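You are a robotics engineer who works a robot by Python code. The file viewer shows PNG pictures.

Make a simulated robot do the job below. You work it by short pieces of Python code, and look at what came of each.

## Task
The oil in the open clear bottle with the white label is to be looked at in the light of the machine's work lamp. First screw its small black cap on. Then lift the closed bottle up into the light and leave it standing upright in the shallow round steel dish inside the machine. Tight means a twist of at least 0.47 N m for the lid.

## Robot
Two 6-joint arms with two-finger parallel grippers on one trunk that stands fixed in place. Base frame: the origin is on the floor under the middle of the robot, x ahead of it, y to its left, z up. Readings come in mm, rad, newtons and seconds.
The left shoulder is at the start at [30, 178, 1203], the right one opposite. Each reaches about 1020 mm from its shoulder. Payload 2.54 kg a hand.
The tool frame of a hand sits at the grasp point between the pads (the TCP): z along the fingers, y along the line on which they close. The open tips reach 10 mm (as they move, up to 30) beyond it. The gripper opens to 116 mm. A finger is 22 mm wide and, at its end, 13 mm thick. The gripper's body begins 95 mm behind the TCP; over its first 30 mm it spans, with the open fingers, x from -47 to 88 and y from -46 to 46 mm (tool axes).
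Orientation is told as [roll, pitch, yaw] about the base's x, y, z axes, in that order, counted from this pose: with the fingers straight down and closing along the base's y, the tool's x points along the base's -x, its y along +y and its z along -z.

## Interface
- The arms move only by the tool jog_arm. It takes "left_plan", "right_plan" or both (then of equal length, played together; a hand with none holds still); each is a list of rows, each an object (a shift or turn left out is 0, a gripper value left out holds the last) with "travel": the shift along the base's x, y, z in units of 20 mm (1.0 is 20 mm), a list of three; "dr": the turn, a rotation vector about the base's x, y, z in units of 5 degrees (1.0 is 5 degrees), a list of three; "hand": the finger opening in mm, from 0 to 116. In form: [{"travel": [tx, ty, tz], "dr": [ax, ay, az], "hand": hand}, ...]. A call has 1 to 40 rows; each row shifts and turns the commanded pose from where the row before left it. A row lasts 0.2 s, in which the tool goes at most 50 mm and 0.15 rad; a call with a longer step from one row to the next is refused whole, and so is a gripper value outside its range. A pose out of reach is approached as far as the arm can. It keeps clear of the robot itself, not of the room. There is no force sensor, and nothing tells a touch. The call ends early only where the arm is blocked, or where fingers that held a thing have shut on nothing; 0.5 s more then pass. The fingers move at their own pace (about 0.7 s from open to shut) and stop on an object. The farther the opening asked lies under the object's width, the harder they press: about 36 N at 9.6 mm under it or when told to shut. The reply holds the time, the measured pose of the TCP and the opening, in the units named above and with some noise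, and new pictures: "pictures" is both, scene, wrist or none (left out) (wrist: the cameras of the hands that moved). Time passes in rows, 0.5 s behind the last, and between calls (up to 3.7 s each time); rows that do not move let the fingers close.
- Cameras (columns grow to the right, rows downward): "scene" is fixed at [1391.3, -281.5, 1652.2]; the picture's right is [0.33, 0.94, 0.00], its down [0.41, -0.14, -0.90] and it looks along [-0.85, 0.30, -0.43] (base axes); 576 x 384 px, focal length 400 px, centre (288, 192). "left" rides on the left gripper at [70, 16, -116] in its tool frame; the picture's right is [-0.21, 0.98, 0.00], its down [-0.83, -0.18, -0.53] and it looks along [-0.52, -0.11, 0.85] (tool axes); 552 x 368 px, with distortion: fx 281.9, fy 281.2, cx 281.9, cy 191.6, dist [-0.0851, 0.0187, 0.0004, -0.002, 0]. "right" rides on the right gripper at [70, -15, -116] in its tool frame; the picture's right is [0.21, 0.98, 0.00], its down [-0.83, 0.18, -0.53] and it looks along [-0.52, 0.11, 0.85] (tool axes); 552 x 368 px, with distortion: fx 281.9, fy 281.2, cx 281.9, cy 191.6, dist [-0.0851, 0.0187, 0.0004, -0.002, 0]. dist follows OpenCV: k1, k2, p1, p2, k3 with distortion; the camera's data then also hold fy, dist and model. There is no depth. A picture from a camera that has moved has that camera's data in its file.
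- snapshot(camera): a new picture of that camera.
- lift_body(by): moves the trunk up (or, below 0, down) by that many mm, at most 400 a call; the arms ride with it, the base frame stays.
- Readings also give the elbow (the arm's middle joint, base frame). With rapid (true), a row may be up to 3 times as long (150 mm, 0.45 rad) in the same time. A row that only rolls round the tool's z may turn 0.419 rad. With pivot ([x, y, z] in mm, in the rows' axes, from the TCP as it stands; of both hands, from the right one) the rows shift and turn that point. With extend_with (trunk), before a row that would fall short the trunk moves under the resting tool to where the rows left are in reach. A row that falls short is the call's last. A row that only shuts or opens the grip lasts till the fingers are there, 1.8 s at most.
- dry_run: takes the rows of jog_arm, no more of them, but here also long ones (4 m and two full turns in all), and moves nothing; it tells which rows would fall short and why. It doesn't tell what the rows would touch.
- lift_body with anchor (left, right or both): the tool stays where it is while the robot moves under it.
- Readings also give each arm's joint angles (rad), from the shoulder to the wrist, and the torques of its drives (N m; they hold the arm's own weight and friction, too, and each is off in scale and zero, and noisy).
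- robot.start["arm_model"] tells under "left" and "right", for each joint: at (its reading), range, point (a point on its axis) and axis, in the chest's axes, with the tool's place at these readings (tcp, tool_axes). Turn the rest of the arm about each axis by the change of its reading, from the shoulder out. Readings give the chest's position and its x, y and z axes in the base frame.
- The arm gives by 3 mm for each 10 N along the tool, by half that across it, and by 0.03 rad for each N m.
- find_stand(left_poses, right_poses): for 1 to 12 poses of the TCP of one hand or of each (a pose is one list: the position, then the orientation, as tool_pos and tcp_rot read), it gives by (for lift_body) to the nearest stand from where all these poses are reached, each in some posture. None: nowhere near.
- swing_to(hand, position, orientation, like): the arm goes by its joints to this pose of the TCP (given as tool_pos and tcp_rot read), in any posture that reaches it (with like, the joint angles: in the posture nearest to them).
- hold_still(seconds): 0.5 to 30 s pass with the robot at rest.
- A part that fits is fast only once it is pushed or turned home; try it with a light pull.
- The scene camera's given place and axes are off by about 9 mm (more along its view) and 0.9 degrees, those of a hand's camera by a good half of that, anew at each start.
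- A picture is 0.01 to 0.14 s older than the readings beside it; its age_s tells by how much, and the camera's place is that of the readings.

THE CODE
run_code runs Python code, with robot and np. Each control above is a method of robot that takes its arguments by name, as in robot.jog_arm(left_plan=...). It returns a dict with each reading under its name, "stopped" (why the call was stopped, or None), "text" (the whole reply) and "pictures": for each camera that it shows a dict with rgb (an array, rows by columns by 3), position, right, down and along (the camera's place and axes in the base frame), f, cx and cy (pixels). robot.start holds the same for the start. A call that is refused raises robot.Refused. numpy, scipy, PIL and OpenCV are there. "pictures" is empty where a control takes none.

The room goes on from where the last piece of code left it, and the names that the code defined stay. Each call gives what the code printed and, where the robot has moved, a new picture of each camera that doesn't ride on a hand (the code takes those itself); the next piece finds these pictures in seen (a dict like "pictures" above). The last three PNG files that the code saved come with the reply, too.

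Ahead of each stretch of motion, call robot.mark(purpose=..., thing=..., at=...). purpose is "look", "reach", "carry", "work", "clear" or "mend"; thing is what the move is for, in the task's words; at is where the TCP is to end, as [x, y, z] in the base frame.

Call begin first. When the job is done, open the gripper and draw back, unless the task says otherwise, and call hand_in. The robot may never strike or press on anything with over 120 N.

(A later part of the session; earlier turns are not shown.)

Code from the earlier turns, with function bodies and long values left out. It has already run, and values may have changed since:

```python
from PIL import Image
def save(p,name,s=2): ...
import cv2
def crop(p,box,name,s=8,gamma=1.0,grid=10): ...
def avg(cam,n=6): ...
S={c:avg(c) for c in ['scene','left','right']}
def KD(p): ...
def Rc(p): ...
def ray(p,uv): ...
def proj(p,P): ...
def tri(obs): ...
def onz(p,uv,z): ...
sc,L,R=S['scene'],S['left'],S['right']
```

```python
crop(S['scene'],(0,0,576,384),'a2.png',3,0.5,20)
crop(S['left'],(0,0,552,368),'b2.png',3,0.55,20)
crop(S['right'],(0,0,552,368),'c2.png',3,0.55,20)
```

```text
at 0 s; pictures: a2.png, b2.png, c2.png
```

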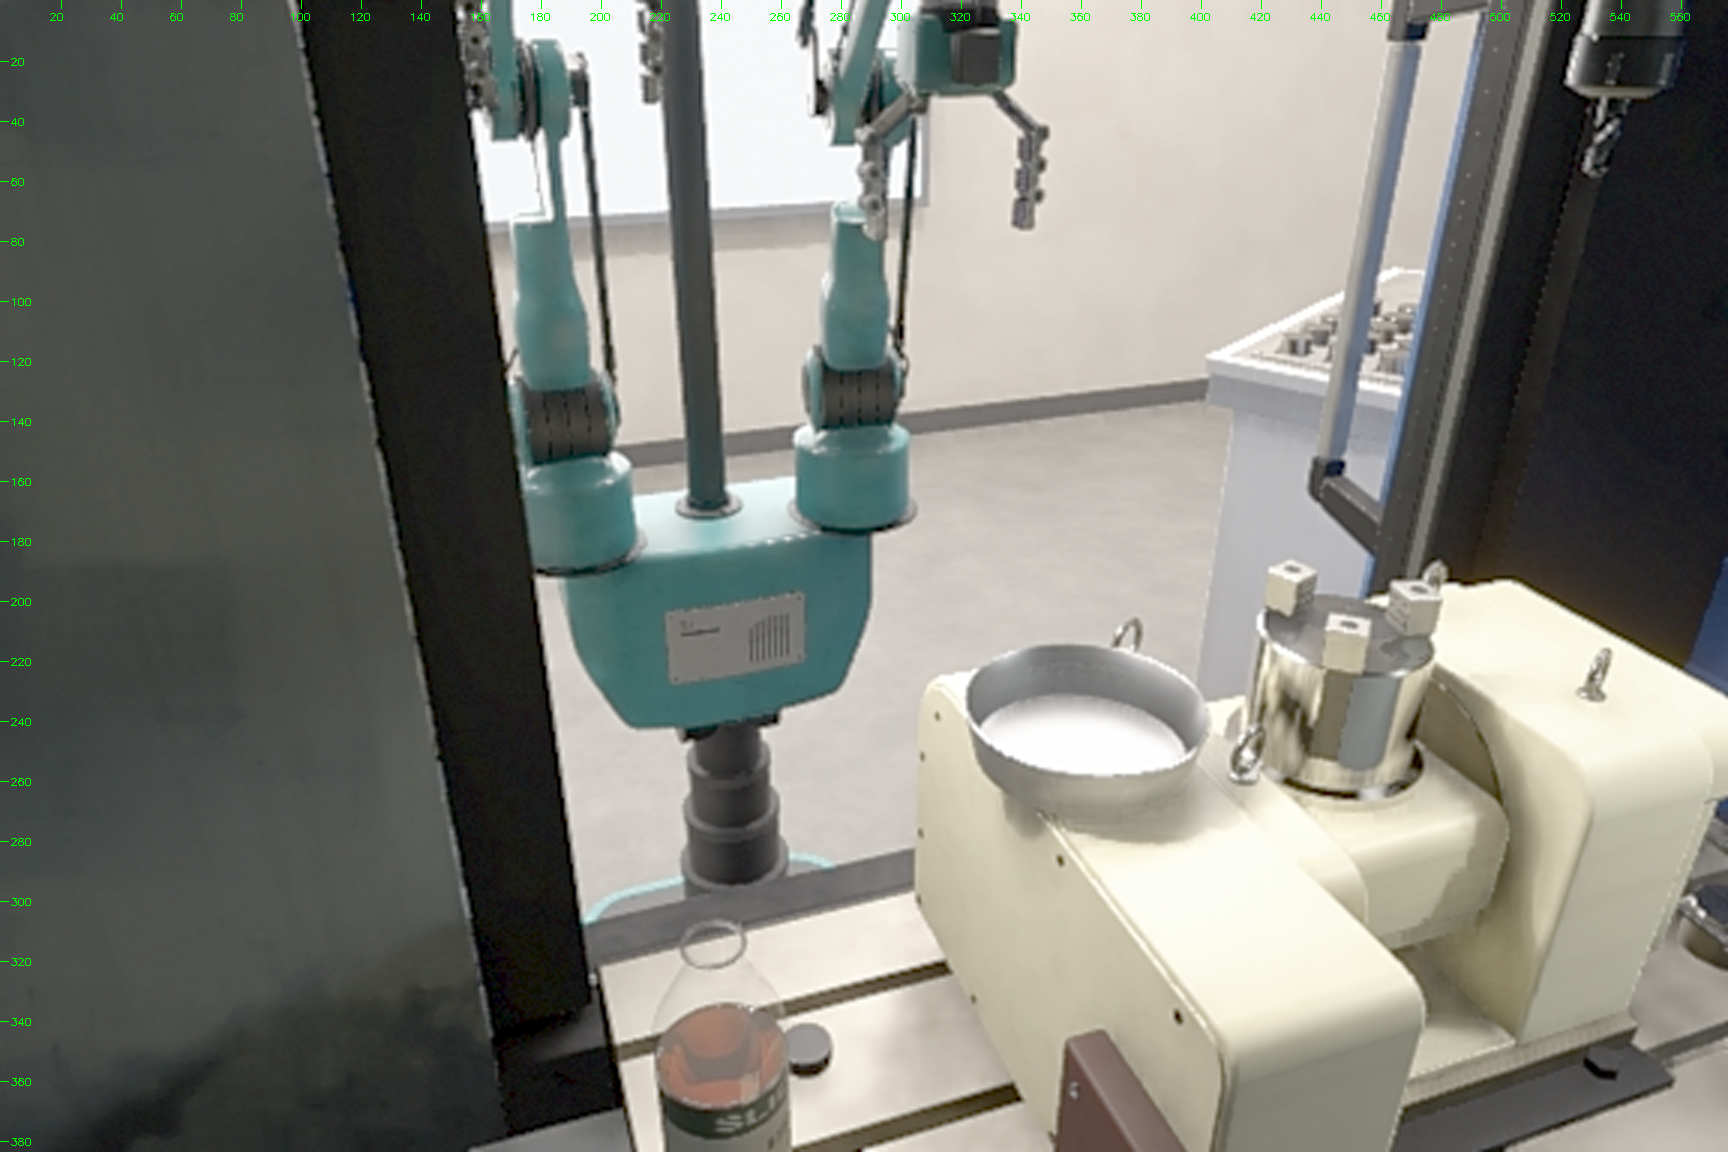

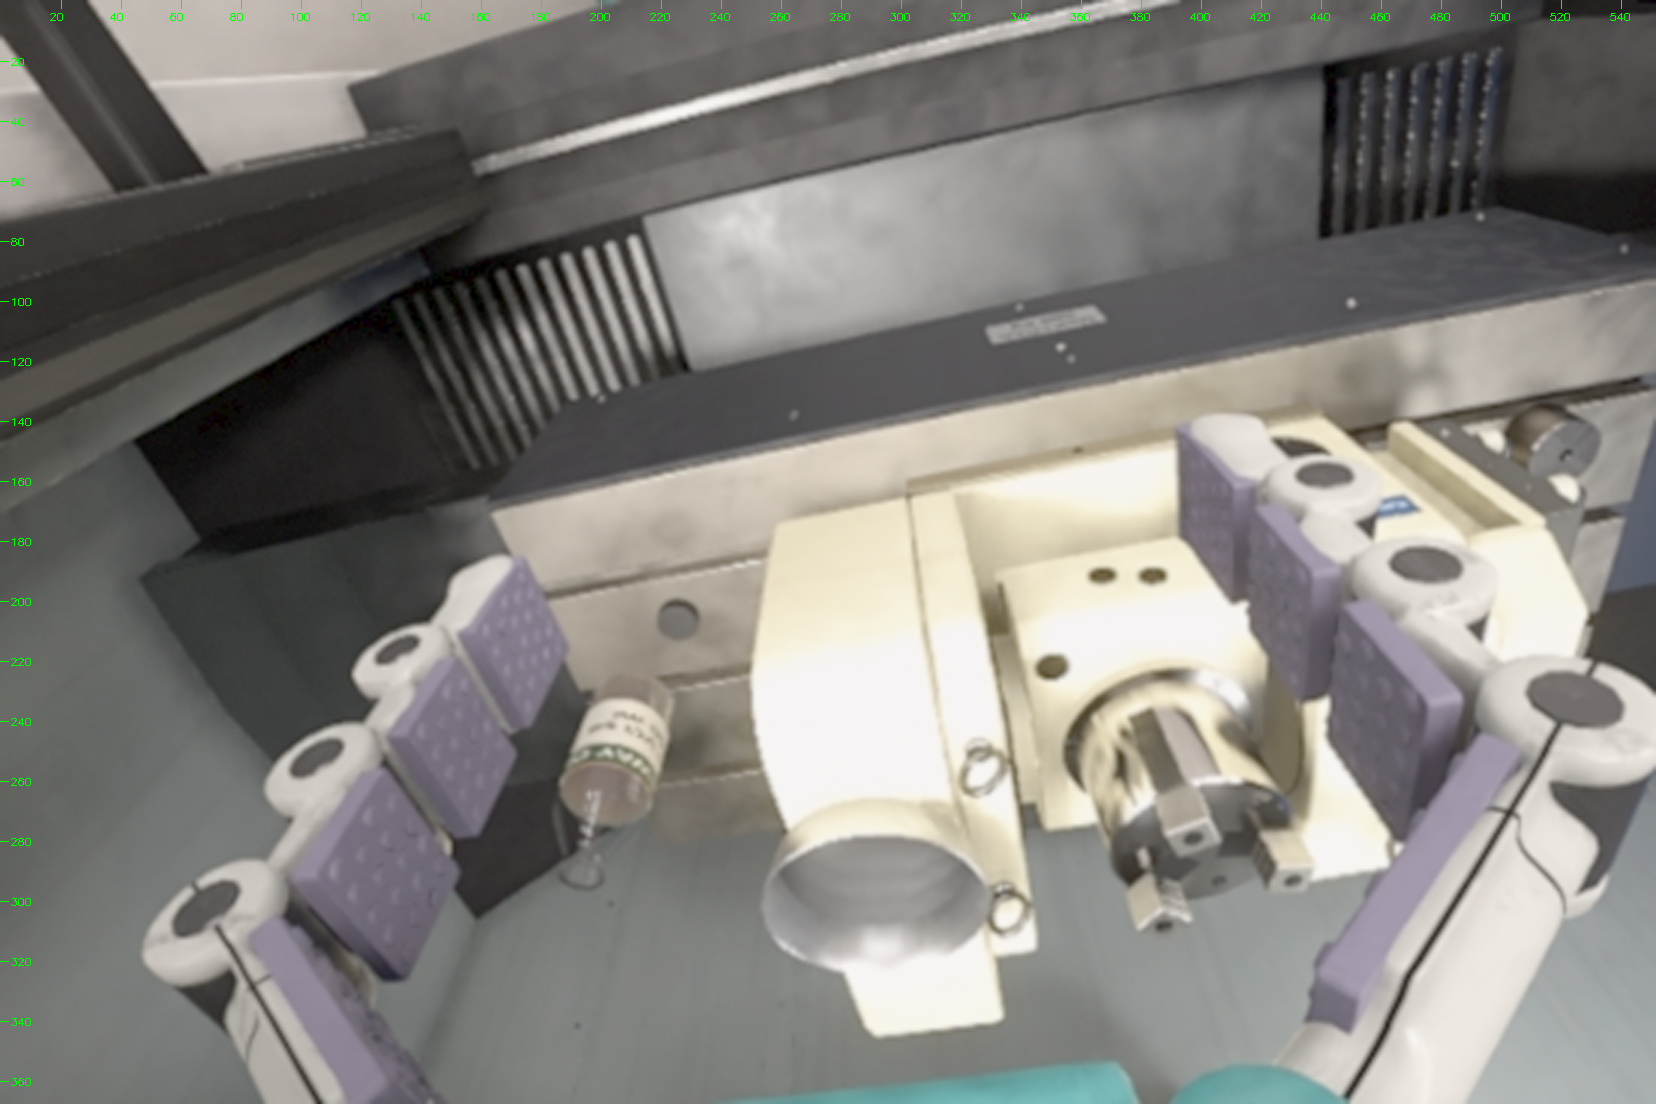

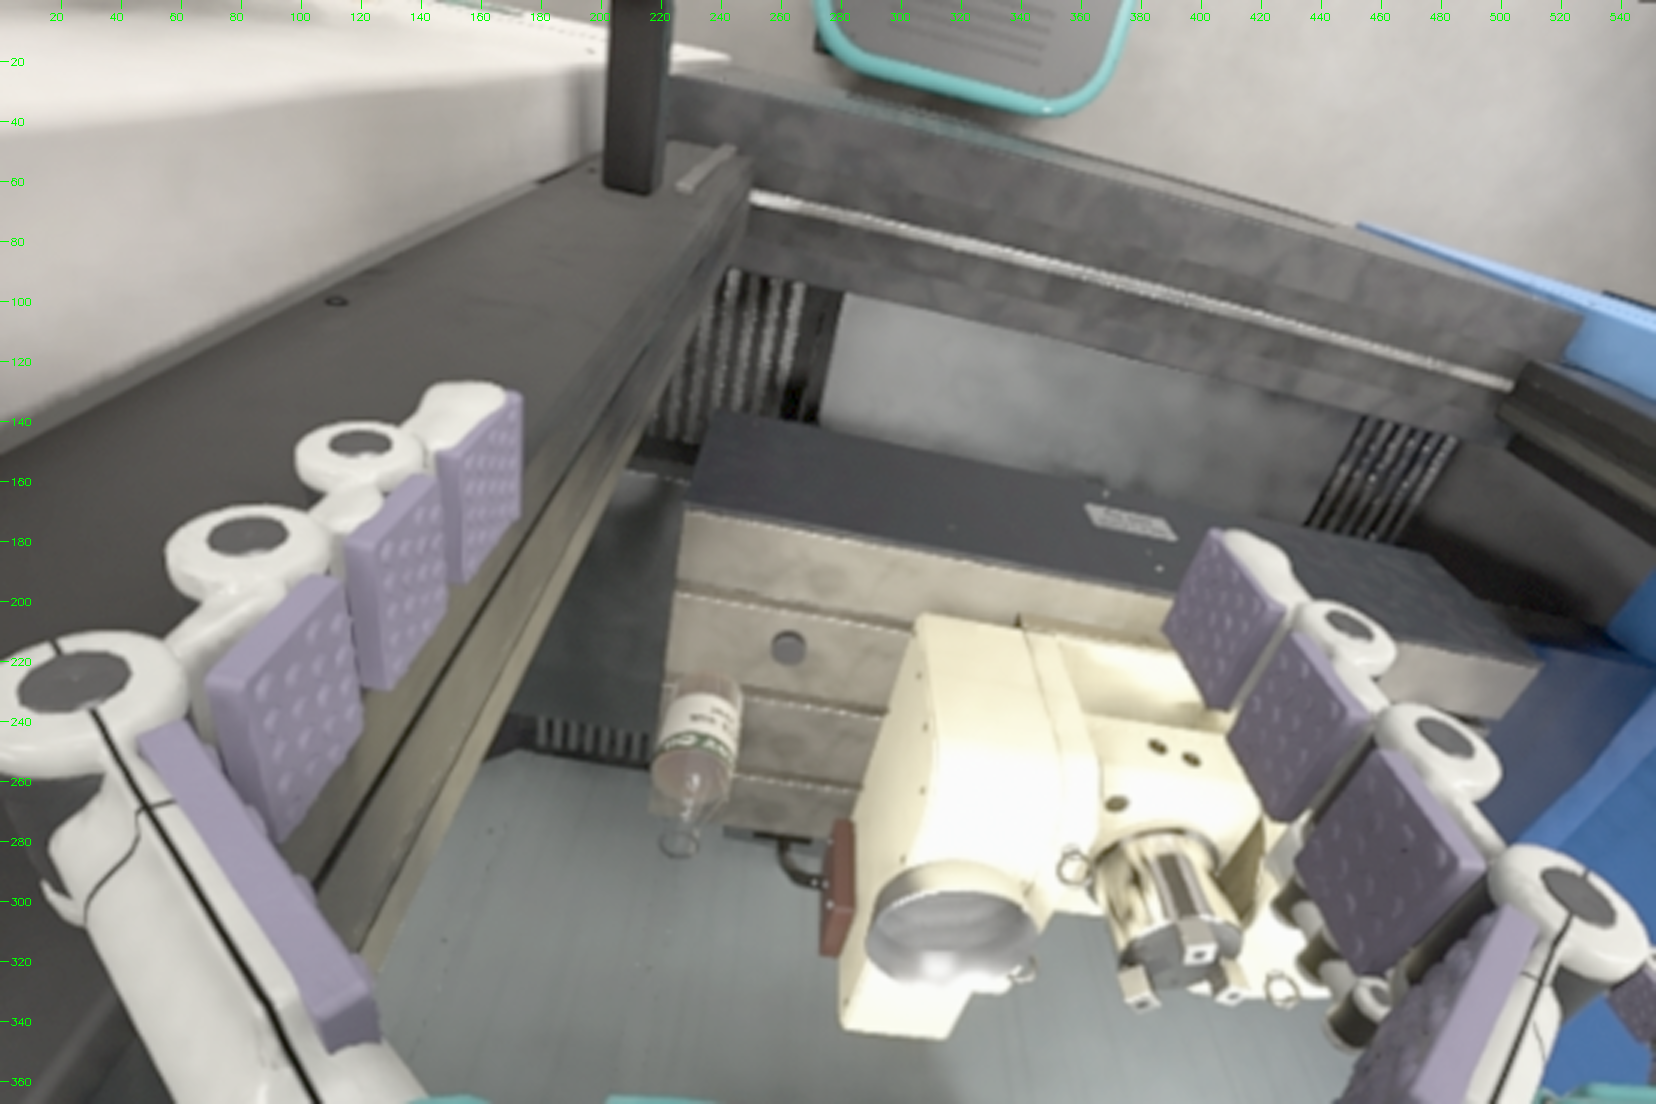

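```python
from scipy.optimize import least_squares
from scipy.spatial.transform import Rotation as Rot
for c in S: S[c]['cam']=c
def corr(p,e):
    q=dict(p); R0=Rc(p); Rn=R0@Rot.from_rotvec(e[3:6]).as_matrix()
    q['position']=np.array(p['position'])+R0@e[:3]
    q['right'],q['down'],q['along']=Rn.T; return q
V={'s':S['scene'],'l0':S['left'],'r0':S['right']}
OBS={
'cap':{'s':(268.5,347.3),'l0':(225.4,206.8),'r0':(262.5,216.4)},
'mouth':{'s':(237.4,314.4),'l0':(193.4,291.1),'r0':(225.8,281)},
'liq':{'s':(240,351.3),'l0':(202,264),'r0':(230,257.7)},
'jaw1':{'s':(430.4,189),'l0':(397.1,278.7),'r0':(399.4,317.8)},
'jaw2':{'s':(449.2,207.6),'l0':(387.4,308),'r0':(380.1,334.2)},
'jaw3':{'s':(472.5,196),'l0':(430.6,292.9),'r0':(410.6,331.5)},
'h1':{'l0':(350.3,221.8),'r0':(371.8,267.5)},
'h2':{'l0':(367,191.3),'r0':(385.5,248.5)},
'h3':{'l0':(383.8,191.4),'r0':(396.6,252.6)},
'sc1':{'s':(312,238.2),'r0':(307,263)},
'sc2':{'s':(307,251.7),'r0':(308,241.7)},
'sc3':{'s':(306.4,277),'r0':(305.7,224.5)},
'sc4':{'s':(392.3,338.3),'r0':(281.5,333.5)},
'tcorner':{'s':(199.6,321.8),'l0':(163.5,169.5),'r0':(227.8,170)},
'eye1':{'s':(375.6,212.5),'l0':(327.5,257),'r0':(357.5,289)},
'eye2':{'s':(415.6,249.5),'l0':(336,304)},
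'label':{'l0':(348.5,108),'r0':(376.5,173.7)},
}
KN=[('s',(291.3,79.3),[482.6,113.2-64.5,1471.4],3),('s',(341,75.5),[482.6,113.2+64.5,1471.4],3),('s',(216.7,33.7),[325.8,-162.1+64.5,1564.1],3)]
cams=['scene','left','right']
def BA(OBS,KN,verbose=True,extra=None):
    names=list(OBS)
    x0=np.concatenate([np.zeros(18)]+[tri([(V[v],uv) for v,uv in OBS[n].items()])[0] for n in names])
    sig=np.array([5,5,9,.009,.009,.009]+[3,3,3,.005,.005,.005]*2)
    def f(x):
        r=[x[:18]/sig]
        W={v:corr(p,x[6*cams.index(p['cam']):][:6]) for v,p in V.items()}
        for i,n in enumerate(names):
            for v,uv in OBS[n].items():
                r.append((proj(W[v],x[18+3*i:21+3*i])[0]-uv)/0.6)
        for v,uv,P,s in KN:
            o,d=ray(W[v],uv); r.append(np.cross(np.array(P)-o,d)/s)
        return np.concatenate(r)
    s=least_squares(f,x0,loss='soft_l1',x_scale=np.concatenate([sig,np.ones(len(x0)-18)*3]))
    E={c:s.x[6*i:6*i+6] for i,c in enumerate(cams)}
    P={n:s.x[18+3*i:21+3*i] for i,n in enumerate(names)}
    cov=np.linalg.pinv(s.jac.T@s.jac); sd=np.sqrt(np.diag(cov))
    if verbose:
        for c in E: print(c,E[c][:3].round(1),np.degrees(E[c][3:]).round(2))
        for i,n in enumerate(names):
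            print(n,P[n].round(1),sd[18+3*i:21+3*i].round(1),{v:tuple((proj(corr(V[v],E[V[v]['cam']]),P[n])[0]-uv).round(1).tolist()) for v,uv in OBS[n].items()})
        for v,uv,Q,_ in KN: print((proj(corr(V[v],E[V[v]['cam']]),Q)[0]-uv).round(1))
    return E,P
E,P=BA(OBS,KN)
def C(v): 
    p=V[v] if isinstance(v,str) else v
    return corr(p,E[p['cam']])
```

```text
scene [ 3.   3.  -4.4] [-0.75  0.04  0.07]
left [-1.  -1.5 -6.5] [ 0.05 -0.26 -0.07]
right [0.7 3.1 1.3] [-0.24  0.11  0.4 ]
cap [ 804.1 -118.6  981. ] [4.5 3.4 4.6] {'s': (-0.2, 0.0), 'l0': (0.1, 0.0), 'r0': (0.1, 0.0)}
mouth [ 894.7 -194.4 1176.9] [4.5 3.2 3.5] {'s': (0.0, 0.0), 'l0': (-0.1, -0.0), 'r0': (-0.0, 0.1)}
liq [ 893.8 -194.6 1091.1] [4.7 3.4 4. ] {'s': (-0.0, 0.1), 'l0': (-0.3, -0.2), 'r0': (0.3, 0.3)}
jaw1 [ 801.2  233.6 1296.3] [3.9 3.1 2.9] {'s': (-0.1, -0.0), 'l0': (0.3, 0.1), 'r0': (-0.3, -0.2)}
jaw2 [ 878.7  217.3 1295.8] [4.2 3.2 3. ] {'s': (-0.1, 0.0), 'l0': (0.1, 0.0), 'r0': (-0.0, 0.0)}
jaw3 [ 854.4  292.7 1295.8] [4.2 3.4 3.1] {'s': (-0.0, -0.0), 'l0': (0.1, 0.0), 'r0': (-0.1, -0.1)}
h1 [ 769.2  182.9 1171.1] [5.3 3.4 5.3] {'l0': (-0.0, 0.0), 'r0': (0.0, -0.0)}
h2 [ 744.2  231.1 1114. ] [5.4 3.9 6.2] {'l0': (0.0, -0.0), 'r0': (-0.0, 0.0)}
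h3 [ 745.2  263.  1123.5] [5.5 4.2 6.4] {'l0': (0.0, -0.0), 'r0': (-0.0, 0.1)}
sc1 [ 755.6   -4.6 1200.9] [3.9 2.8 3.2] {'s': (0.1, -0.1), 'r0': (-0.2, -0.1)}
sc2 [ 730.4   -4.6 1150.7] [3.9 2.9 3.5] {'s': (0.1, -0.1), 'r0': (-0.1, -0.1)}
sc3 [ 730.    -4.9 1081.8] [4.1 3.1 3.9] {'s': (-0.1, 0.0), 'r0': (0.1, 0.0)}
sc4 [1053.8   -4.8 1215.3] [5.2 3.4 3.7] {'s': (0.1, -0.0), 'r0': (-0.1, -0.1)}
tcorner [ 667.4 -245.   967.4] [4.2 3.6 4.8] {'s': (0.0, 0.1), 'l0': (-0.2, 0.4), 'r0': (0.3, -0.3)}
eye1 [ 775.6  127.  1247. ] [3.8 2.8 3. ] {'s': (-0.2, 0.2), 'l0': (-0.1, -0.2), 'r0': (0.4, 0.7)}
eye2 [ 914.6  127.1 1246.1] [4.4 3.1 3.2] {'s': (0.1, -0.1), 'l0': (-0.2, -0.1)}
label [660.  261.2 812.3] [ 5.9  5.3 11.2] {'l0': (0.0, -0.0), 'r0': (-0.0, 0.0)}
[ 1.  -0.4]
[0.3 0.1]
[-0.5 -0.2]
at 0 s; pictures: none, as the robot has not moved
```

```python
def circfit(obs,x0):
    def f(x):
        r=[]
        for p,pts in obs:
            t=np.linspace(0,2*np.pi,1440)
            uv=proj(p,np.c_[x[0]+x[3]*np.cos(t),x[1]+x[3]*np.sin(t),0*t+x[2]])
            for q in pts:
                d=uv-q; i=np.argmin((d**2).sum(1)); tt=uv[(i+1)%1439]-uv[i-2]; tt/=np.linalg.norm(tt)
                r.append(d[i,0]*tt[1]-d[i,1]*tt[0])
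        return np.array(r)
    s=least_squares(f,x0,diff_step=1e-4); return s.x.round(1),np.abs(s.fun).max().round(2)
def px(box,s,pts): return [(box[0]+X/s-.5,box[1]+Y/s-.5) for X,Y in pts]
s_,l_,r_=C('s'),C('l0'),C('r0')
dish=circfit([(s_,px((290,170),7,[(224,440),(250,372),(330,332),(460,313),(600,332),(700,375),(770,430),(795,495),(750,570),(660,610),(540,620),(420,607),(320,577),(250,520)])),
 (l_,px((230,230),7,[(168,500),(200,410),(300,358),(440,338),(560,350),(650,400),(700,480),(660,578),(610,612),(350,658),(230,610)])),
 (r_,px((260,240),7,[(199,520),(240,450),(320,408),(420,397),(520,410),(580,455),(604,510),(260,600)]))],[860,50,1260,70]);print('dish',dish)
print('dish floor far edge');
for z in [1225,1230,1235]:
    print(z,[np.linalg.norm(onz(s_,q,z)[:2]-dish[0][:2]).round(1) for q in px((290,170),7,[(260,505),(350,448),(470,430),(600,448),(700,500),(738,560)])])
print('cap r',[np.linalg.norm(onz(s_,q,P['cap'][2])-P['cap']).round(1) for q in px((190,280),8,[(636,487),(699,540),(630,597),(580,510)])])
print('mouth r',[np.linalg.norm(onz(s_,q,P['mouth'][2])-P['mouth']).round(1) for q in px((190,280),8,[(294,288),(472,270),(390,211),(375,346)])])
print('liq r',[np.linalg.norm(onz(s_,q,P['liq'][2])-P['liq']).round(1) for q in px((190,280),8,[(226,590),(583,560),(400,717),(410,434)])])
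for z in [967,970]:print('cap bottom',onz(s_,px((190,280),8,[(630,635)])[0],z)-P['cap'])
print('bottle bottom near',onz(l_,(211,223.5),967),onz(r_,(236,222.5),967))
print('table edge',onz(s_,(211.5,383),967),onz(r_,(220,228),967),onz(r_,(216,270),967))
# vertical edges: intersect planes
def vline(p,uvs):
    o=p['position'][:2]; ds=[ray(p,uv)[1][:2] for uv in uvs]
    print([np.degrees(np.arctan2(d[1],d[0])).round(1) for d in ds],o.round(1))
print('right door edge');vline(s_,[(154,0),(174,150),(194,310)]);vline(s_,[(98,0),(125,140),(166,345)])
vline(r_,[(127,325),(162,255),(207,157),(247,72)]);vline(r_,[(105,298),(150,220),(200,140)]);vline(r_,[(174,140),(243,55)])
vline(l_,[(0,170),(45,146),(130,96)]);vline(l_,[(0,147),(160,70)]);vline(l_,[(0,90),(152,44)]);vline(l_,[(0,73),(140,43)])
print('sill rail end',tri([(l_,(158,56)),(r_,(250,66))]))
print('door corner',tri([(l_,(152.5,43)),(r_,(251,53))]))
print('sill corner',tri([(l_,(116,29)),(r_,(205,23))]))
print('handle foot',tri([(l_,(69,58)),(r_,(217,65))]),tri([(l_,(40,63)),(r_,(201,62))]))
print('left door');vline(s_,[(456,195),(474,100),(495,10)]);vline(r_,[(499,135),(552,165)]);vline(r_,[(511,120),(552,133)])
print('housing',onz(r_,(305,204),967),onz(l_,(258.5,174),967),onz(s_,(304.5,297),967),onz(s_,(317,324),967))
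```

```text
dish (array([ 864.4,   44.2, 1264.8,   72.7]), np.float64(1.15))
dish floor far edge
1225 [np.float64(68.2), np.float64(72.3), np.float64(76.0), np.float64(78.2), np.float64(75.3), np.float64(68.5)]
1230 [np.float64(65.2), np.float64(65.7), np.float64(67.9), np.float64(70.5), np.float64(69.6), np.float64(65.5)]
1235 [np.float64(62.9), np.float64(59.4), np.float64(59.8), np.float64(62.9), np.float64(64.3), np.float64(63.2)]
cap r [np.float64(18.9), np.float64(18.1), np.float64(17.9), np.float64(17.8)]
mouth r [np.float64(18.4), np.float64(18.2), np.float64(20.3), np.float64(18.7)]
liq r [np.float64(38.5), np.float64(39.2), np.float64(37.1), np.float64(40.7)]
cap bottom [ 16.96631516  -5.56941114 -13.97651016]
cap bottom [ 19.4923837   -6.25430606 -10.97651016]
bottle bottom near [ 860.40368624 -184.53405502  967.        ] [ 857.56549011 -198.21484041  967.        ]
table edge [ 839.91678124 -246.13209699  967.        ] [ 892.07702009 -247.48439179  967.        ] [1099.64435116 -243.86843241  967.        ]
right door edge
[np.float64(177.6), np.float64(177.7), np.float64(177.9)] [1397.3 -280.4]
[np.float64(-176.0), np.float64(-176.0), np.float64(-176.4)] [1397.3 -280.4]
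[np.float64(-18.7), np.float64(-18.3), np.float64(-19.2), np.float64(-23.0)] [ 260.7 -176.3]
[np.float64(-24.7), np.float64(-25.0), np.float64(-25.1)] [ 260.7 -176.3]
[np.float64(-33.2), np.float64(-37.0)] [ 260.7 -176.3]
[np.float64(-79.3), np.float64(-79.0), np.float64(-79.8)] [408.4 128.1]
[np.float64(-82.7), np.float64(-83.5)] [408.4 128.1]
[np.float64(-92.0), np.float64(-94.3)] [408.4 128.1]
[np.float64(-94.9), np.float64(-95.5)] [408.4 128.1]
sill rail end (array([ 413.6, -243.3,  727.6]), [array([-0.4, -0.7,  0.3]), array([ 0.3,  0.8, -0. ])])
door corner (array([ 376.4, -247.3,  719.7]), [array([-0.7, -1.5,  0.7]), array([ 0.7,  1.6, -0. ])])
sill corner (array([ 314.3, -424.6,  564.5]), [array([ 7.1, 11. , -6.5]), array([ -7.2, -12.5,   2.4])])
handle foot (array([ 374.3, -292. , 1028. ]), [array([ 1.7,  2.6, -2. ]), array([-1.5, -3.3,  0.3])]) (array([ 368.8, -317.8, 1072.3]), [array([ 0.8,  1.2, -1. ]), array([-0.7, -1.6,  0.2])])
left door
[np.float64(135.6), np.float64(135.8), np.float64(135.5)] [1397.3 -280.4]
[np.float64(78.7), np.float64(78.8)] [ 260.7 -176.3]
[np.float64(82.7), np.float64(83.8)] [ 260.7 -176.3]
housing [739.1172546   3.8437671 967.       ] [732.62199192  -8.12987523 967.        ] [667.99535195  17.05679383 967.        ] [763.47509606  10.86508756 967.        ]
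at 0 s; pictures: none, as the robot has not moved
```

```python
R0=np.diag([-1.,1,-1])
def RT(rpy): return Rot.from_euler('xyz',rpy).as_matrix()@R0
def rpy_of(Rm): return Rot.from_matrix(Rm@R0).as_euler('xyz')
d=np.radians
for tilt in [0,3,6,10,14]:
    r=robot.find_stand(right_poses=[[804-28*np.sin(d(tilt)),-119,999,0,-d(tilt),0]])
    print(tilt,r['text'])
cur=robot.start
def onerow(hand,pos,rpy):
    p0=np.array(cur[hand+'_tool_pos']);Ra=RT(cur[hand+'_tcp_rot'])
    return [{'travel':((np.array(pos)-p0)/20).tolist(),'dr':(np.degrees(Rot.from_matrix(RT(rpy)@Ra.T).as_rotvec())/5).tolist()}]
for tilt in [0,3,6,10,14]:
    print(tilt,robot.dry_run(right_plan=onerow('right',[804-28*np.sin(d(tilt)),-119,999],[0,-d(tilt),0]))['text'])
for x in [700,720,740,760]:
    print(x,robot.dry_run(right_plan=onerow('right',[x,-119,1230],[0,0,0]))['text'])
crop(S['right'],(60,110,200,290),'a.png',6,0.8)
crop(S['right'],(375,165,515,345),'b.png',6,0.6)
crop(S['scene'],(260,0,370,90),'c.png',9,0.6)
```

```text
0 by: None
3 by: None
6 by: None
10 by: 0.0
14 by: 0.0
0 every row is in reach
3 every row is in reach
6 every row is in reach
10 every row is in reach
14 every row is in reach
700 every row is in reach
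720 every row is in reach
740 every row is in reach
760 right hand would fall short: row 1 (row 1: the arm is stretched; short by 14.0 mm and 0.0 rad; the last pose is in reach with the trunk moved by 50.0 mm; with extend_with the robot looks for a place from which the rows are in reach)
at 0 s; pictures: scene, a.png, b.png, c.png
```

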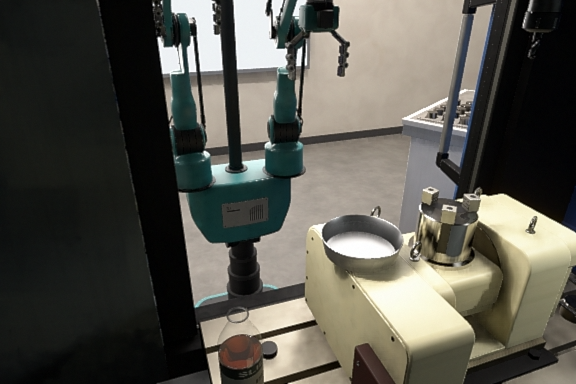

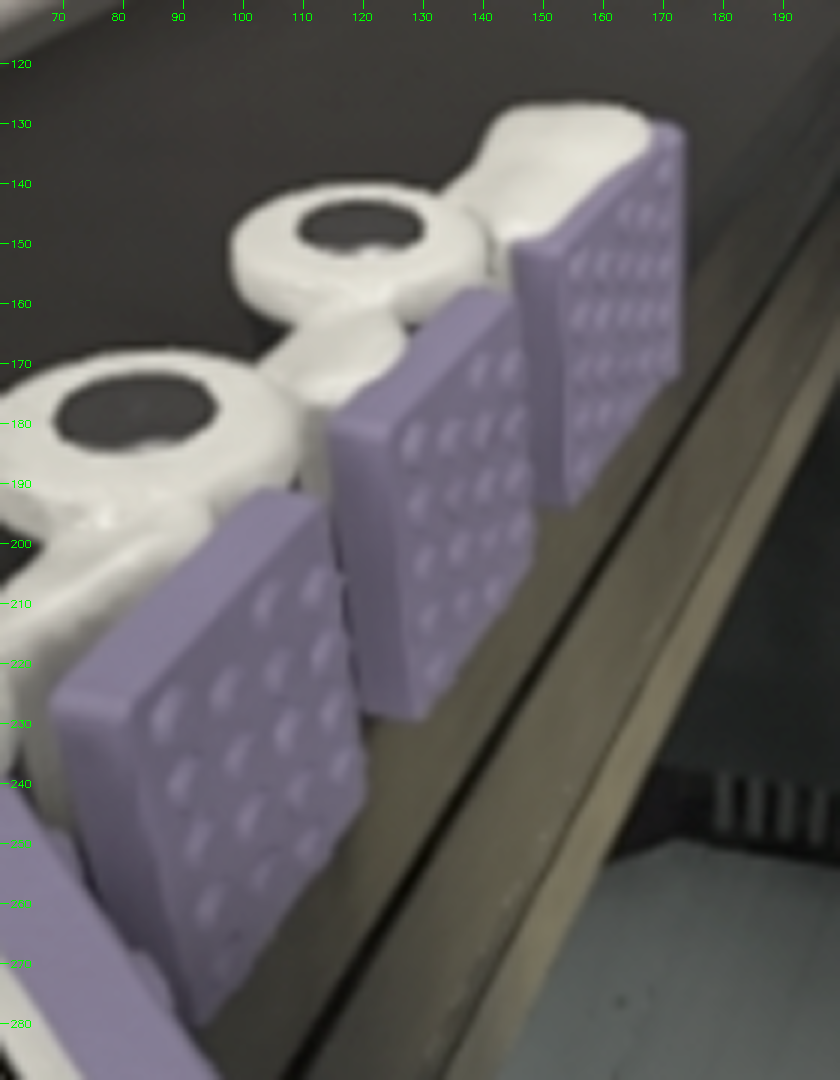

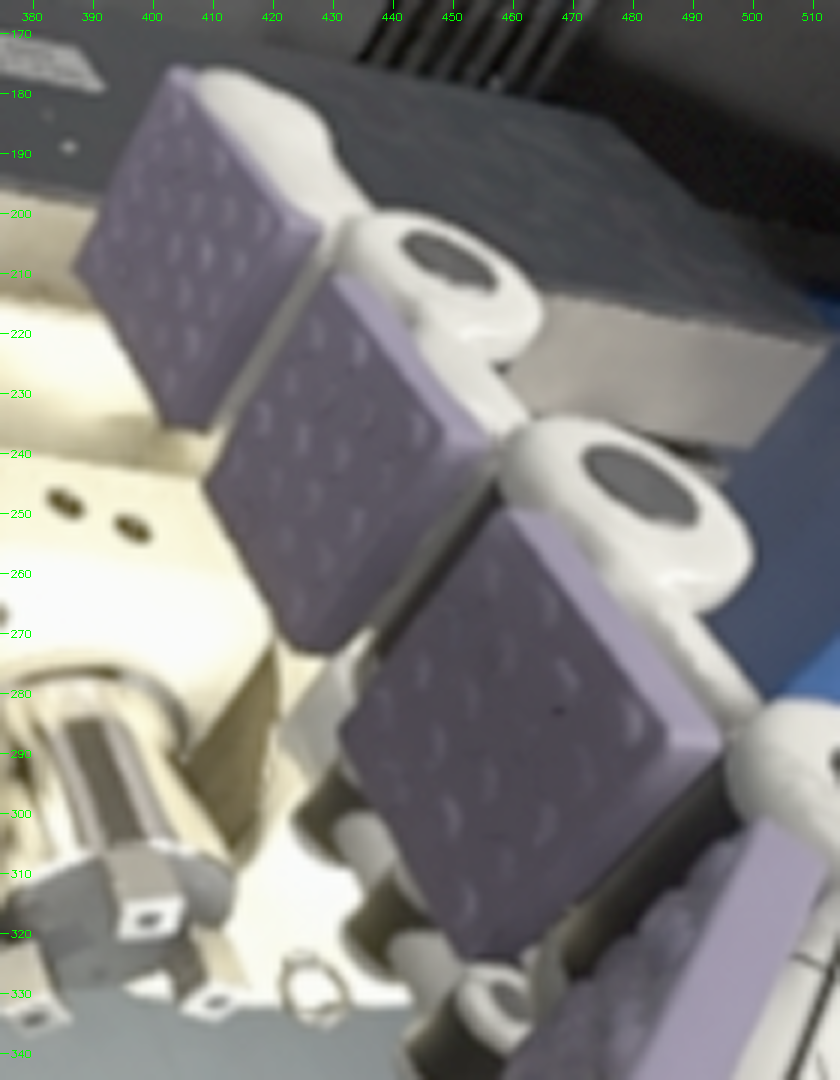

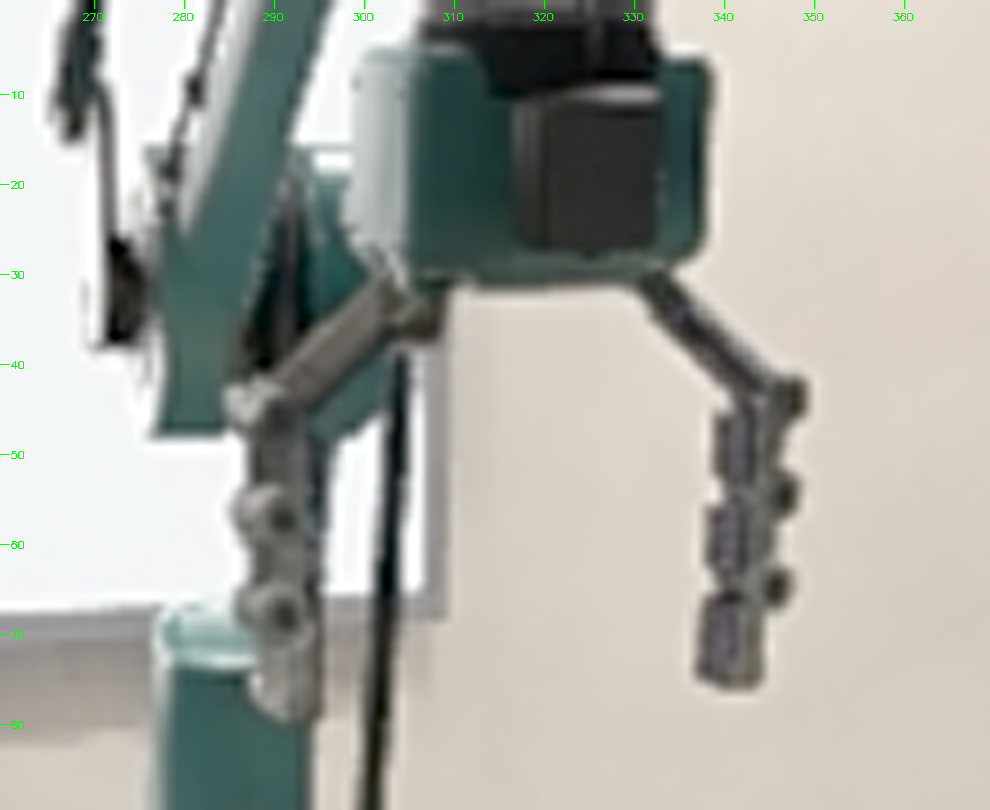

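```python
def snap(cam,n=4):
    rs=[robot.snapshot(camera=cam) for _ in range(n)]
    ps=[r['pictures'][cam] for r in rs]
    p=dict(ps[0]); p['rgb']=np.mean([q['rgb'] for q in ps],0).astype(np.uint8);p['cam']=cam
    for k in ['position','right','down','along']: p[k]=np.mean([q[k] for q in ps],0)
    return p,rs
p,rs=snap('right',3)
print(rs[0].keys()); print(rs[0]['text'])
for r in rs: print(r['pictures']['right']['position'],r['pictures']['right']['along'],r.get('right_tool_pos'),r.get('right_tcp_rot'))
for h,v in [('left','l0'),('right','r0')]:
    Rt=RT(robot.start[h+'_tcp_rot']); print(Rt.T@(V[v]['position']-robot.start[h+'_tool_pos']),(Rt.T@Rc(V[v])).T.round(4))
crop(S['left'],(70,170,210,350),'a.png',6,0.7)
crop(S['left'],(375,120,515,300),'b.png',6,0.6)
```

```text
dict_keys(['stopped', 'text', 'taken', 'pictures'])
taken
[ 257.6 -177.7 1689.3] [ 0.5204  0.1139 -0.8463] None None
[ 257.6 -177.7 1689.3] [ 0.5204  0.1139 -0.8463] None None
[ 257.6 -177.7 1689.3] [ 0.5204  0.1139 -0.8463] None None
[  69.51636528   15.01632307 -116.31558365] [[-2.147e-01  9.767e-01  9.000e-04]
 [-8.260e-01 -1.811e-01 -5.337e-01]
 [-5.211e-01 -1.153e-01  8.457e-01]]
[  68.43026345  -15.71505555 -115.04771216] [[ 2.149e-01  9.766e-01  2.000e-04]
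 [-8.254e-01  1.818e-01 -5.345e-01]
 [-5.221e-01  1.147e-01  8.451e-01]]
at 0 s; pictures: a.png, b.png
```

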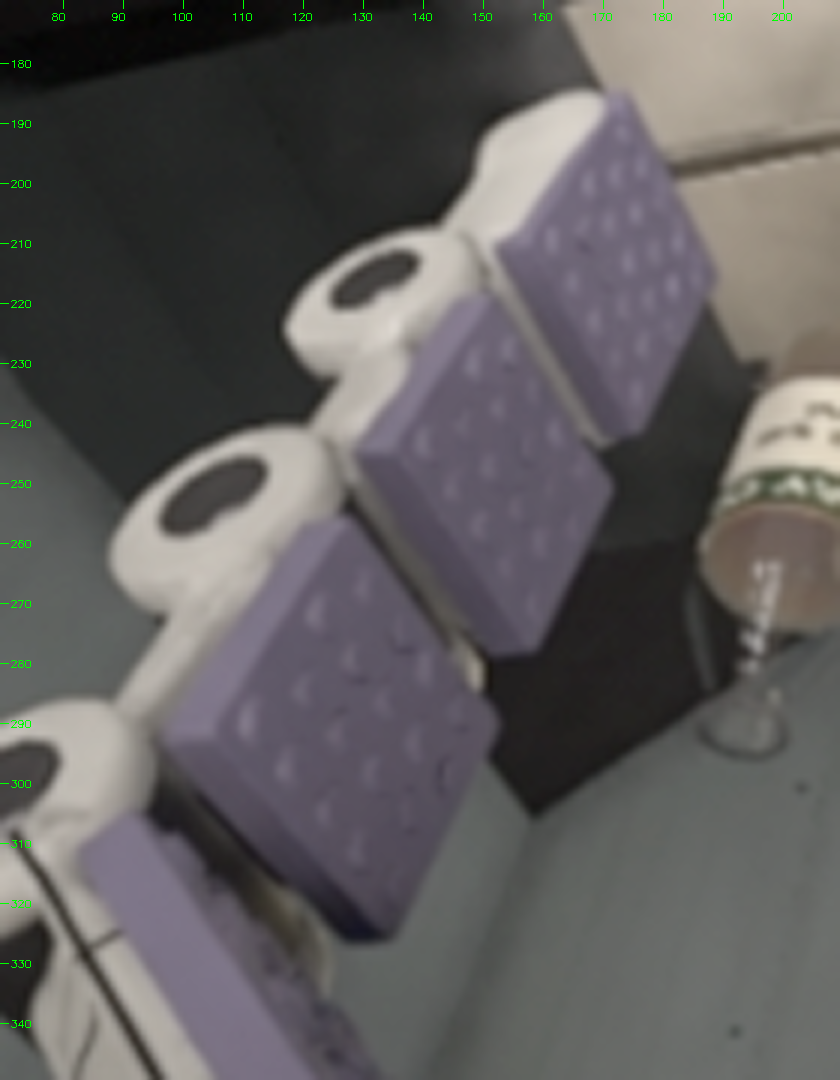

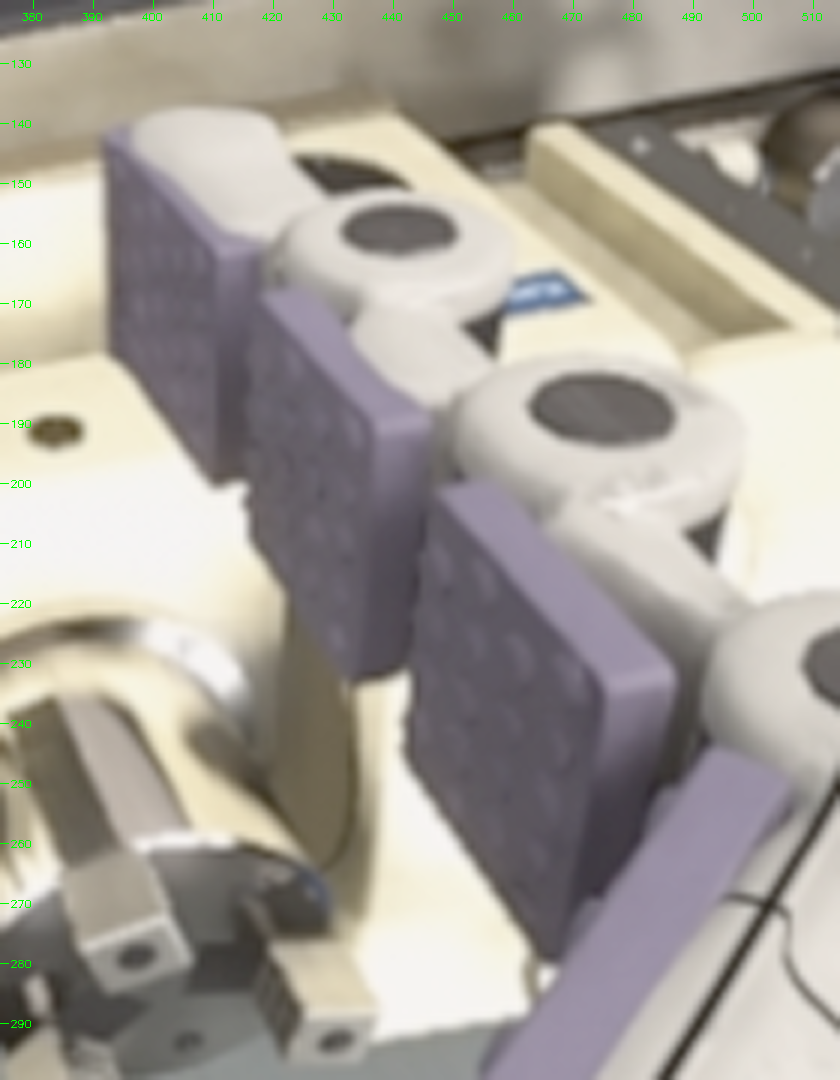

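```python
def toolcam(h):
    sg=1 if h=='left' else -1
    q=dict(S[h]); q['position']=np.array([69.6,15.5*sg,-116.])
    q['right']=np.array([-.2148*sg,.9767,0]);q['down']=np.array([-.826,-.1817*sg,-.5335]);q['along']=np.array([-.5211,-.1146*sg,.8458]); return q
# (finger side, x sign, z index)
PAD={'right':[],'left':[]}
def addp(h,box,side,pts):
    for (xs,zi),q in pts.items(): PAD[h].append((side,xs,zi,px(box,6,[q])[0]))
addp('right',(60,110),-1,{(1,0):(686,124),(-1,0):(680,376),(1,1):(560,250),(-1,1):(570,509),(-1,2):(535,560),(1,3):(385,430),(-1,3):(422,722),(1,4):(322,495),(-1,4):(367,792),(1,5):(125,712),(-1,5):(200,1030)})
addp('right',(375,165),1,{(1,0):(170,66),(-1,0):(72,267),(1,1):(288,222),(-1,1):(165,432),(1,2):(332,275),(-1,2):(200,485),(1,3):(448,440),(-1,3):(288,652),(1,4):(508,510),(-1,4):(336,735),(1,5):(672,735),(-1,5):(465,965)})
addp('left',(70,170),-1,{(1,0):(626,88),(-1,0):(720,277),(1,1):(522,240),(-1,1):(636,437),(1,2):(490,292),(-1,2):(615,487),(1,3):(390,447),(-1,3):(536,652),(1,4):(347,515),(-1,4):(502,722),(1,5):(210,738),(-1,5):(392,940)})
addp('left',(375,120),1,{(1,0):(104,130),(-1,0):(108,352),(1,1):(218,252),(-1,1):(214,488),(1,2):(262,292),(-1,2):(247,530),(1,3):(375,422),(-1,3):(350,686),(1,4):(438,487),(-1,4):(403,750),(1,5):(607,685),(-1,5):(545,975)})
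for h in PAD:
    print(h)
    for side,xs,zi,uv in PAD[h]:
        o,dd=ray(toolcam(h),uv); print(side,xs,zi,(o+dd*(58*side-o[1])/dd[1]).round(1),end='; ')
    print()
def BA(OBS,KN,verbose=True):
    names=list(OBS)
    x0=np.concatenate([np.zeros(18)]+[tri([(V[v],uv) for v,uv in OBS[n].items()])[0] for n in names]+[[10,-12,-17,-35,-40,-58,11,58,58,58]])
    sig=np.array([5,5,9,.009,.009,.009]+[3,3,5,.005,.005,.005]*2)
    def f(x):
        r=[x[:18]/sig]
        W={v:corr(p,x[6*cams.index(p['cam']):][:6]) for v,p in V.items()}
        for i,n in enumerate(names):
            for v,uv in OBS[n].items():
                r.append((proj(W[v],x[18+3*i:21+3*i])[0]-uv)/0.6)
        for v,uv,P,s in KN:
            o,d=ray(W[v],uv); r.append(np.cross(np.array(P)-o,d)/s)
        g=x[-10:]; r.append([(g[0]-10)/1,(g[6]-11)/.5,(g[7]-58)/.4,(g[8]-58)/1,(g[9]-58)/1])
        for h in PAD:
            q=corr(toolcam(h),x[6*cams.index(h):][:6])
            Q=np.array([[xs*g[6],side*g[7+zi//2],g[zi]] for side,xs,zi,uv in PAD[h]])
            r.append(((proj(q,Q)-np.array([a[3] for a in PAD[h]]))/1.0).ravel())
        return np.concatenate(r)
    s=least_squares(f,x0,loss='soft_l1',x_scale=np.concatenate([sig,np.ones(len(x0)-18)*3]))
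    E={c:s.x[6*i:6*i+6] for i,c in enumerate(cams)}
    P={n:s.x[18+3*i:21+3*i] for i,n in enumerate(names)}
    cov=np.linalg.pinv(s.jac.T@s.jac); sd=np.sqrt(np.diag(cov))
    if verbose:
        print('pads',s.x[-10:].round(1),'rms',np.sqrt((s.fun[-94:]**2).mean()).round(2))
        for c in E: print(c,E[c][:3].round(1),np.degrees(E[c][3:]).round(2))
        for i,n in enumerate(names):
            print(n,P[n].round(1),sd[18+3*i:21+3*i].round(1),{v:tuple((proj(corr(V[v],E[V[v]['cam']]),P[n])[0]-uv).round(1).tolist()) for v,uv in OBS[n].items()})
        for v,uv,Q,_ in KN: print((proj(corr(V[v],E[V[v]['cam']]),Q)[0]-uv).round(1))
    return E,P
E,P=BA(OBS,KN)
```

```text
right
-1 1 0 [ 11.  -58.   18.2]; -1 -1 0 [-13.5 -58.   18. ]; -1 1 1 [ 11.6 -58.   -8.9]; -1 -1 1 [-10.9 -58.   -8.2]; -1 -1 2 [-10.9 -58.  -15.1]; -1 1 3 [ 12.1 -58.  -34.8]; -1 -1 3 [-10.8 -58.  -33.8]; -1 1 4 [ 12.3 -58.  -42. ]; -1 -1 4 [-10.1 -58.  -41.3]; -1 1 5 [ 12.2 -58.  -60. ]; -1 -1 5 [ -9.6 -58.  -59.9]; 1 1 0 [17.1 58.   5.4]; 1 -1 0 [-3.7 58.   5. ]; 1 1 1 [ 17.3  58.  -18. ]; 1 -1 1 [ -3.   58.  -17.9]; 1 1 2 [ 17.7  58.  -25. ]; 1 -1 2 [ -2.4  58.  -24.6]; 1 1 3 [ 17.4  58.  -41.6]; 1 -1 3 [ -2.3  58.  -40.9]; 1 1 4 [ 18.   58.  -48.2]; 1 -1 4 [ -2.   58.  -48.1]; 1 1 5 [ 18.1  58.  -64.3]; 1 -1 5 [ -1.3  58.  -64.6]; 
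left
-1 1 0 [  7.  -58.   13.6]; -1 -1 0 [-15.  -58.   13.8]; -1 1 1 [  7.7 -58.  -10.8]; -1 -1 1 [-13.6 -58.  -10.4]; -1 1 2 [  7.6 -58.  -17.4]; -1 -1 2 [-13.8 -58.  -16.2]; -1 1 3 [  7.9 -58.  -34.5]; -1 -1 3 [-13.4 -58.  -33.9]; -1 1 4 [  7.9 -58.  -40.9]; -1 -1 4 [-13.1 -58.  -40.4]; -1 1 5 [  7.9 -58.  -58.1]; -1 -1 5 [-12.1 -58.  -57.8]; 1 1 0 [ 6.4 58.  14.8]; 1 -1 0 [-15.3  58.   14.7]; 1 1 1 [ 7.2 58.  -9.8]; 1 -1 1 [-13.2  58.  -10.3]; 1 1 2 [  8.   58.  -17.4]; 1 -1 2 [-12.6  58.  -16.7]; 1 1 3 [  8.   58.  -33.9]; 1 -1 3 [-12.7  58.  -34.1]; 1 1 4 [  8.5  58.  -41.5]; 1 -1 4 [-11.6  58.  -41.4]; 1 1 5 [  8.5  58.  -58.1]; 1 -1 5 [-12.2  58.  -58.4]; 
pads [  9.6 -13.8 -19.8 -37.1 -43.5 -60.8  10.5  57.9  58.6  59.2] rms 0.61
scene [ 2.5  5.  -8.3] [-0.75  0.05  0.1 ]
left [ 0.3 -0.8 -5.1] [ 0.02 -0.37  0.12]
right [-4.4  1.9  3.1] [-0.38  0.32  0.33]
cap [ 806.3 -119.9  979. ] [3.5 2.4 4. ] {'s': (-0.1, -0.0), 'l0': (0.1, 0.1), 'r0': (0.1, -0.1)}
mouth [ 896.9 -196.  1175.3] [3.7 2.2 3.1] {'s': (0.0, 0.0), 'l0': (-0.0, 0.1), 'r0': (0.0, -0.1)}
liq [ 896.1 -196.2 1089.2] [3.8 2.4 3.5] {'s': (0.0, 0.1), 'l0': (-0.2, -0.1), 'r0': (0.2, 0.1)}
jaw1 [ 803.8  233.1 1295.2] [3.1 2.  2.5] {'s': (-0.1, 0.0), 'l0': (0.2, 0.0), 'r0': (-0.2, -0.0)}
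jaw2 [ 881.5  216.7 1294.7] [3.5 2.  2.6] {'s': (-0.1, 0.0), 'l0': (0.1, -0.0), 'r0': (-0.0, 0.1)}
jaw3 [ 857.2  292.2 1294.8] [3.4 2.3 2.6] {'s': (-0.0, -0.0), 'l0': (0.1, -0.0), 'r0': (-0.2, 0.0)}
h1 [ 772.9  182.8 1168.3] [4.5 2.3 4.9] {'l0': (0.0, -0.0), 'r0': (-0.0, 0.0)}
h2 [ 747.9  231.4 1111.1] [4.7 2.8 6. ] {'l0': (0.0, -0.1), 'r0': (-0.0, 0.1)}
h3 [ 748.8  263.3 1120.9] [4.9 3.2 6.2] {'l0': (0.0, -0.1), 'r0': (-0.1, 0.2)}
sc1 [ 757.9   -6.  1199.5] [3.  1.8 2.9] {'s': (0.0, -0.0), 'r0': (-0.0, -0.0)}
sc2 [ 732.6   -6.  1149.3] [3.  1.9 3.1] {'s': (0.0, -0.0), 'r0': (-0.0, -0.0)}
sc3 [ 732.3   -6.2 1080.3] [3.1 2.1 3.5] {'s': (-0.1, 0.1), 'r0': (0.2, 0.1)}
sc4 [1056.8   -5.9 1214. ] [4.5 2.3 3.4] {'s': (0.1, -0.1), 'r0': (-0.2, -0.1)}
tcorner [ 669.3 -246.5  965.3] [3.2 2.6 4.3] {'s': (0.2, 0.1), 'l0': (-0.4, 0.7), 'r0': (0.4, -0.6)}
eye1 [ 778.   126.4 1245.7] [3.  1.7 2.7] {'s': (-0.1, 0.3), 'l0': (-0.3, -0.2), 'r0': (0.6, 0.8)}
eye2 [ 917.4  126.3 1244.9] [3.8 2.  2.8] {'s': (0.1, -0.0), 'l0': (-0.1, -0.1)}
label [663.3 261.8 808.4] [ 4.8  4.  10.5] {'l0': (0.0, -0.1), 'r0': (-0.1, 0.1)}
[ 1.  -0.8]
[ 0.2 -0.3]
[-0.1 -0.3]
at 0 s; pictures: none, as the robot has not moved
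```

```python
from scipy.interpolate import PchipInterpolator, CubicSpline
CMD={h:np.r_[robot.start[h+'_tool_pos'],0,0,0].astype(float) for h in ['left','right']}  # pos + rpy(deg)
def Rp(w): return RT(d(w[3:6]))
def ease(n,a=0.25):
    t=np.linspace(0,1,2001); v=np.minimum(1,np.minimum(t,1-t)/a); v=np.sin(v*np.pi/2)
    s=np.cumsum(v); s=(s-s[0])/(s[-1]-s[0]); return np.interp(np.arange(1,n+1)/n,t,s)
def path(w0,ws,n,a=0.25):
    W=np.array([w0]+list(ws),float)
    seg=[max(np.linalg.norm(W[i+1,:3]-W[i,:3]),4*np.linalg.norm(W[i+1,3:]-W[i,3:]),1e-3) for i in range(len(W)-1)]
    u=np.r_[0,np.cumsum(seg)]/sum(seg)
    return PchipInterpolator(u,W)(ease(n,a))
def rows(w0,Ws,hand=None):
    out=[];prev=np.array(w0,float)
    for i,w in enumerate(Ws):
        r={'travel':((w[:3]-prev[:3])/20).tolist(),'dr':(np.degrees(Rot.from_matrix(Rp(w)@Rp(prev).T).as_rotvec())/5).tolist()}
        if hand and i in hand: r['hand']=float(hand[i])
        out.append(r);prev=w
    return out
LOG=[]
def go(left=None,right=None,lh=None,rh=None,dry=False,pics=None,quiet=False):
    global cur
    kw={}
    if left is not None: kw['left_plan']=rows(CMD['left'],left,lh)
    if right is not None: kw['right_plan']=rows(CMD['right'],right,rh)
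    if dry:
        for k,v in kw.items(): print(k,len(v),'max mm',round(max(np.linalg.norm(r['travel'])*20 for r in v),1),'max rad',round(max(d(np.linalg.norm(r['dr'])*5) for r in v),3))
        print(robot.dry_run(**kw)['text']);return
    if pics: kw['pictures']=pics
    r=robot.jog_arm(**kw);cur=r;LOG.append(r)
    if left is not None: CMD['left']=np.array(left[-1])
    if right is not None: CMD['right']=np.array(right[-1])
    if not quiet: print(r['text']);print('CMD',{k:v.round(1).tolist() for k,v in CMD.items()})
    if r['stopped']: print('STOPPED',r['stopped'])
    return r
pr=path(CMD['right'],[[368,-141,1470,0,0,0],[560,-123,1255,0,-2,0],[785,-120,1065,0,-4,0]],20)
pl=path(CMD['left'],[[585,45,1240,0,-40,-16]],20)
print(np.c_[pr[:,:3],pl[:,:3]].round(0))
go(pl,pr,{0:106},{0:58},dry=True)
```

```text
[[ 328. -161. 1568.  484.  113. 1479.]
 [ 334. -156. 1549.  486.  111. 1472.]
 [ 344. -150. 1521.  491.  108. 1462.]
 [ 359. -143. 1487.  496.  104. 1449.]
 [ 378. -139. 1452.  503.  100. 1434.]
 [ 402. -135. 1418.  509.   96. 1420.]
 [ 429. -132. 1385.  515.   92. 1405.]
 [ 458. -129. 1354.  521.   87. 1390.]
 [ 489. -126. 1323.  528.   83. 1375.]
 [ 521. -124. 1293.  534.   79. 1361.]
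 [ 552. -123. 1263.  540.   75. 1346.]
 [ 582. -122. 1234.  546.   71. 1331.]
 [ 613. -122. 1205.  553.   67. 1316.]
 [ 645. -121. 1177.  559.   62. 1302.]
 [ 678. -121. 1149.  565.   58. 1287.]
 [ 710. -120. 1122.  571.   54. 1272.]
 [ 740. -120. 1099.  577.   50. 1259.]
 [ 764. -120. 1080.  581.   48. 1249.]
 [ 780. -120. 1069.  584.   46. 1242.]
 [ 785. -120. 1065.  585.   45. 1240.]]
left_plan 20 max mm 16.6 max rad 0.046
right_plan 20 max mm 43.7 max rad 0.007
every row is in reach
at 0 s; pictures: scene
```

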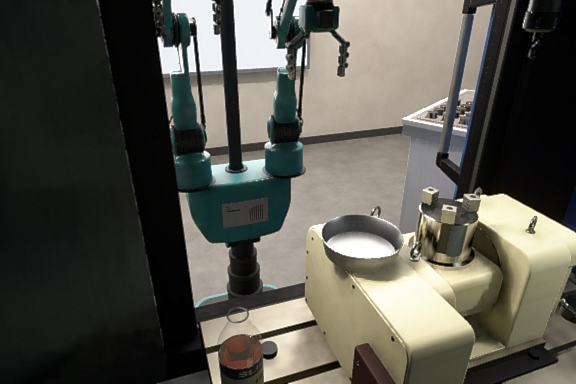

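```python
robot.mark(purpose='reach',thing='small black cap',at=[804,-120,997])
r=go(pl,pr,{0:106},{0:58})
V['r1'],_=snap('right');V['l1'],_=snap('left');s1,_=snap('scene')
crop(V['r1'],(0,0,552,368),'a.png',3,0.7,20);crop(V['l1'],(0,0,552,368),'b.png',3,0.7,20);crop(s1,(120,60,420,384),'c.png',4,0.7,20)
```

```text
time_s: 5.4
left_tool_pos: [584.3, 44.7, 1241.6]
left_tcp_rot: [-0.003, -0.7, -0.28]
left_gripper_width: 106.1
left_joint angles: [-0.222, 0.017, 0.0, 1.963, 0.052, 0.869, -0.079]
left_joint torques: [0.81, -14.42, -0.07, -13.34, 0.12, -1.17, -0.05]
left_elbow: [34.2, 178.3, 1556.5]
right_tool_pos: [784.2, -119.2, 1065.7]
right_tcp_rot: [0.002, -0.072, 0.0]
right_gripper_width: 57.9
right_joint angles: [-0.079, 1.086, 0.0, 1.737, -0.003, 1.496, 0.08]
right_joint torques: [-0.01, -31.34, -0.32, -13.56, 0.0, -0.13, 0.01]
right_elbow: [343.3, -153.4, 1368.8]
left joints allow a turn about the tool's z of: [2.793, -2.967]
right joints allow a turn about the tool's z of: [2.793, -2.967]
trunk travel left (down, up): [-251.0, 289.0]
chest position: [3.3, 0.5, 1201.4]
chest axes: [[1.0, 0.0, -0.0032], [0.0, 1.0, 0.0001], [0.0032, -0.0001, 1.0]]
CMD {'left': [585.0, 45.0, 1240.0, 0.0, -40.0, -16.0], 'right': [785.0, -120.0, 1065.0, 0.0, -4.0, 0.0]}
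at 5 s; pictures: scene, a.png, b.png, c.png
```

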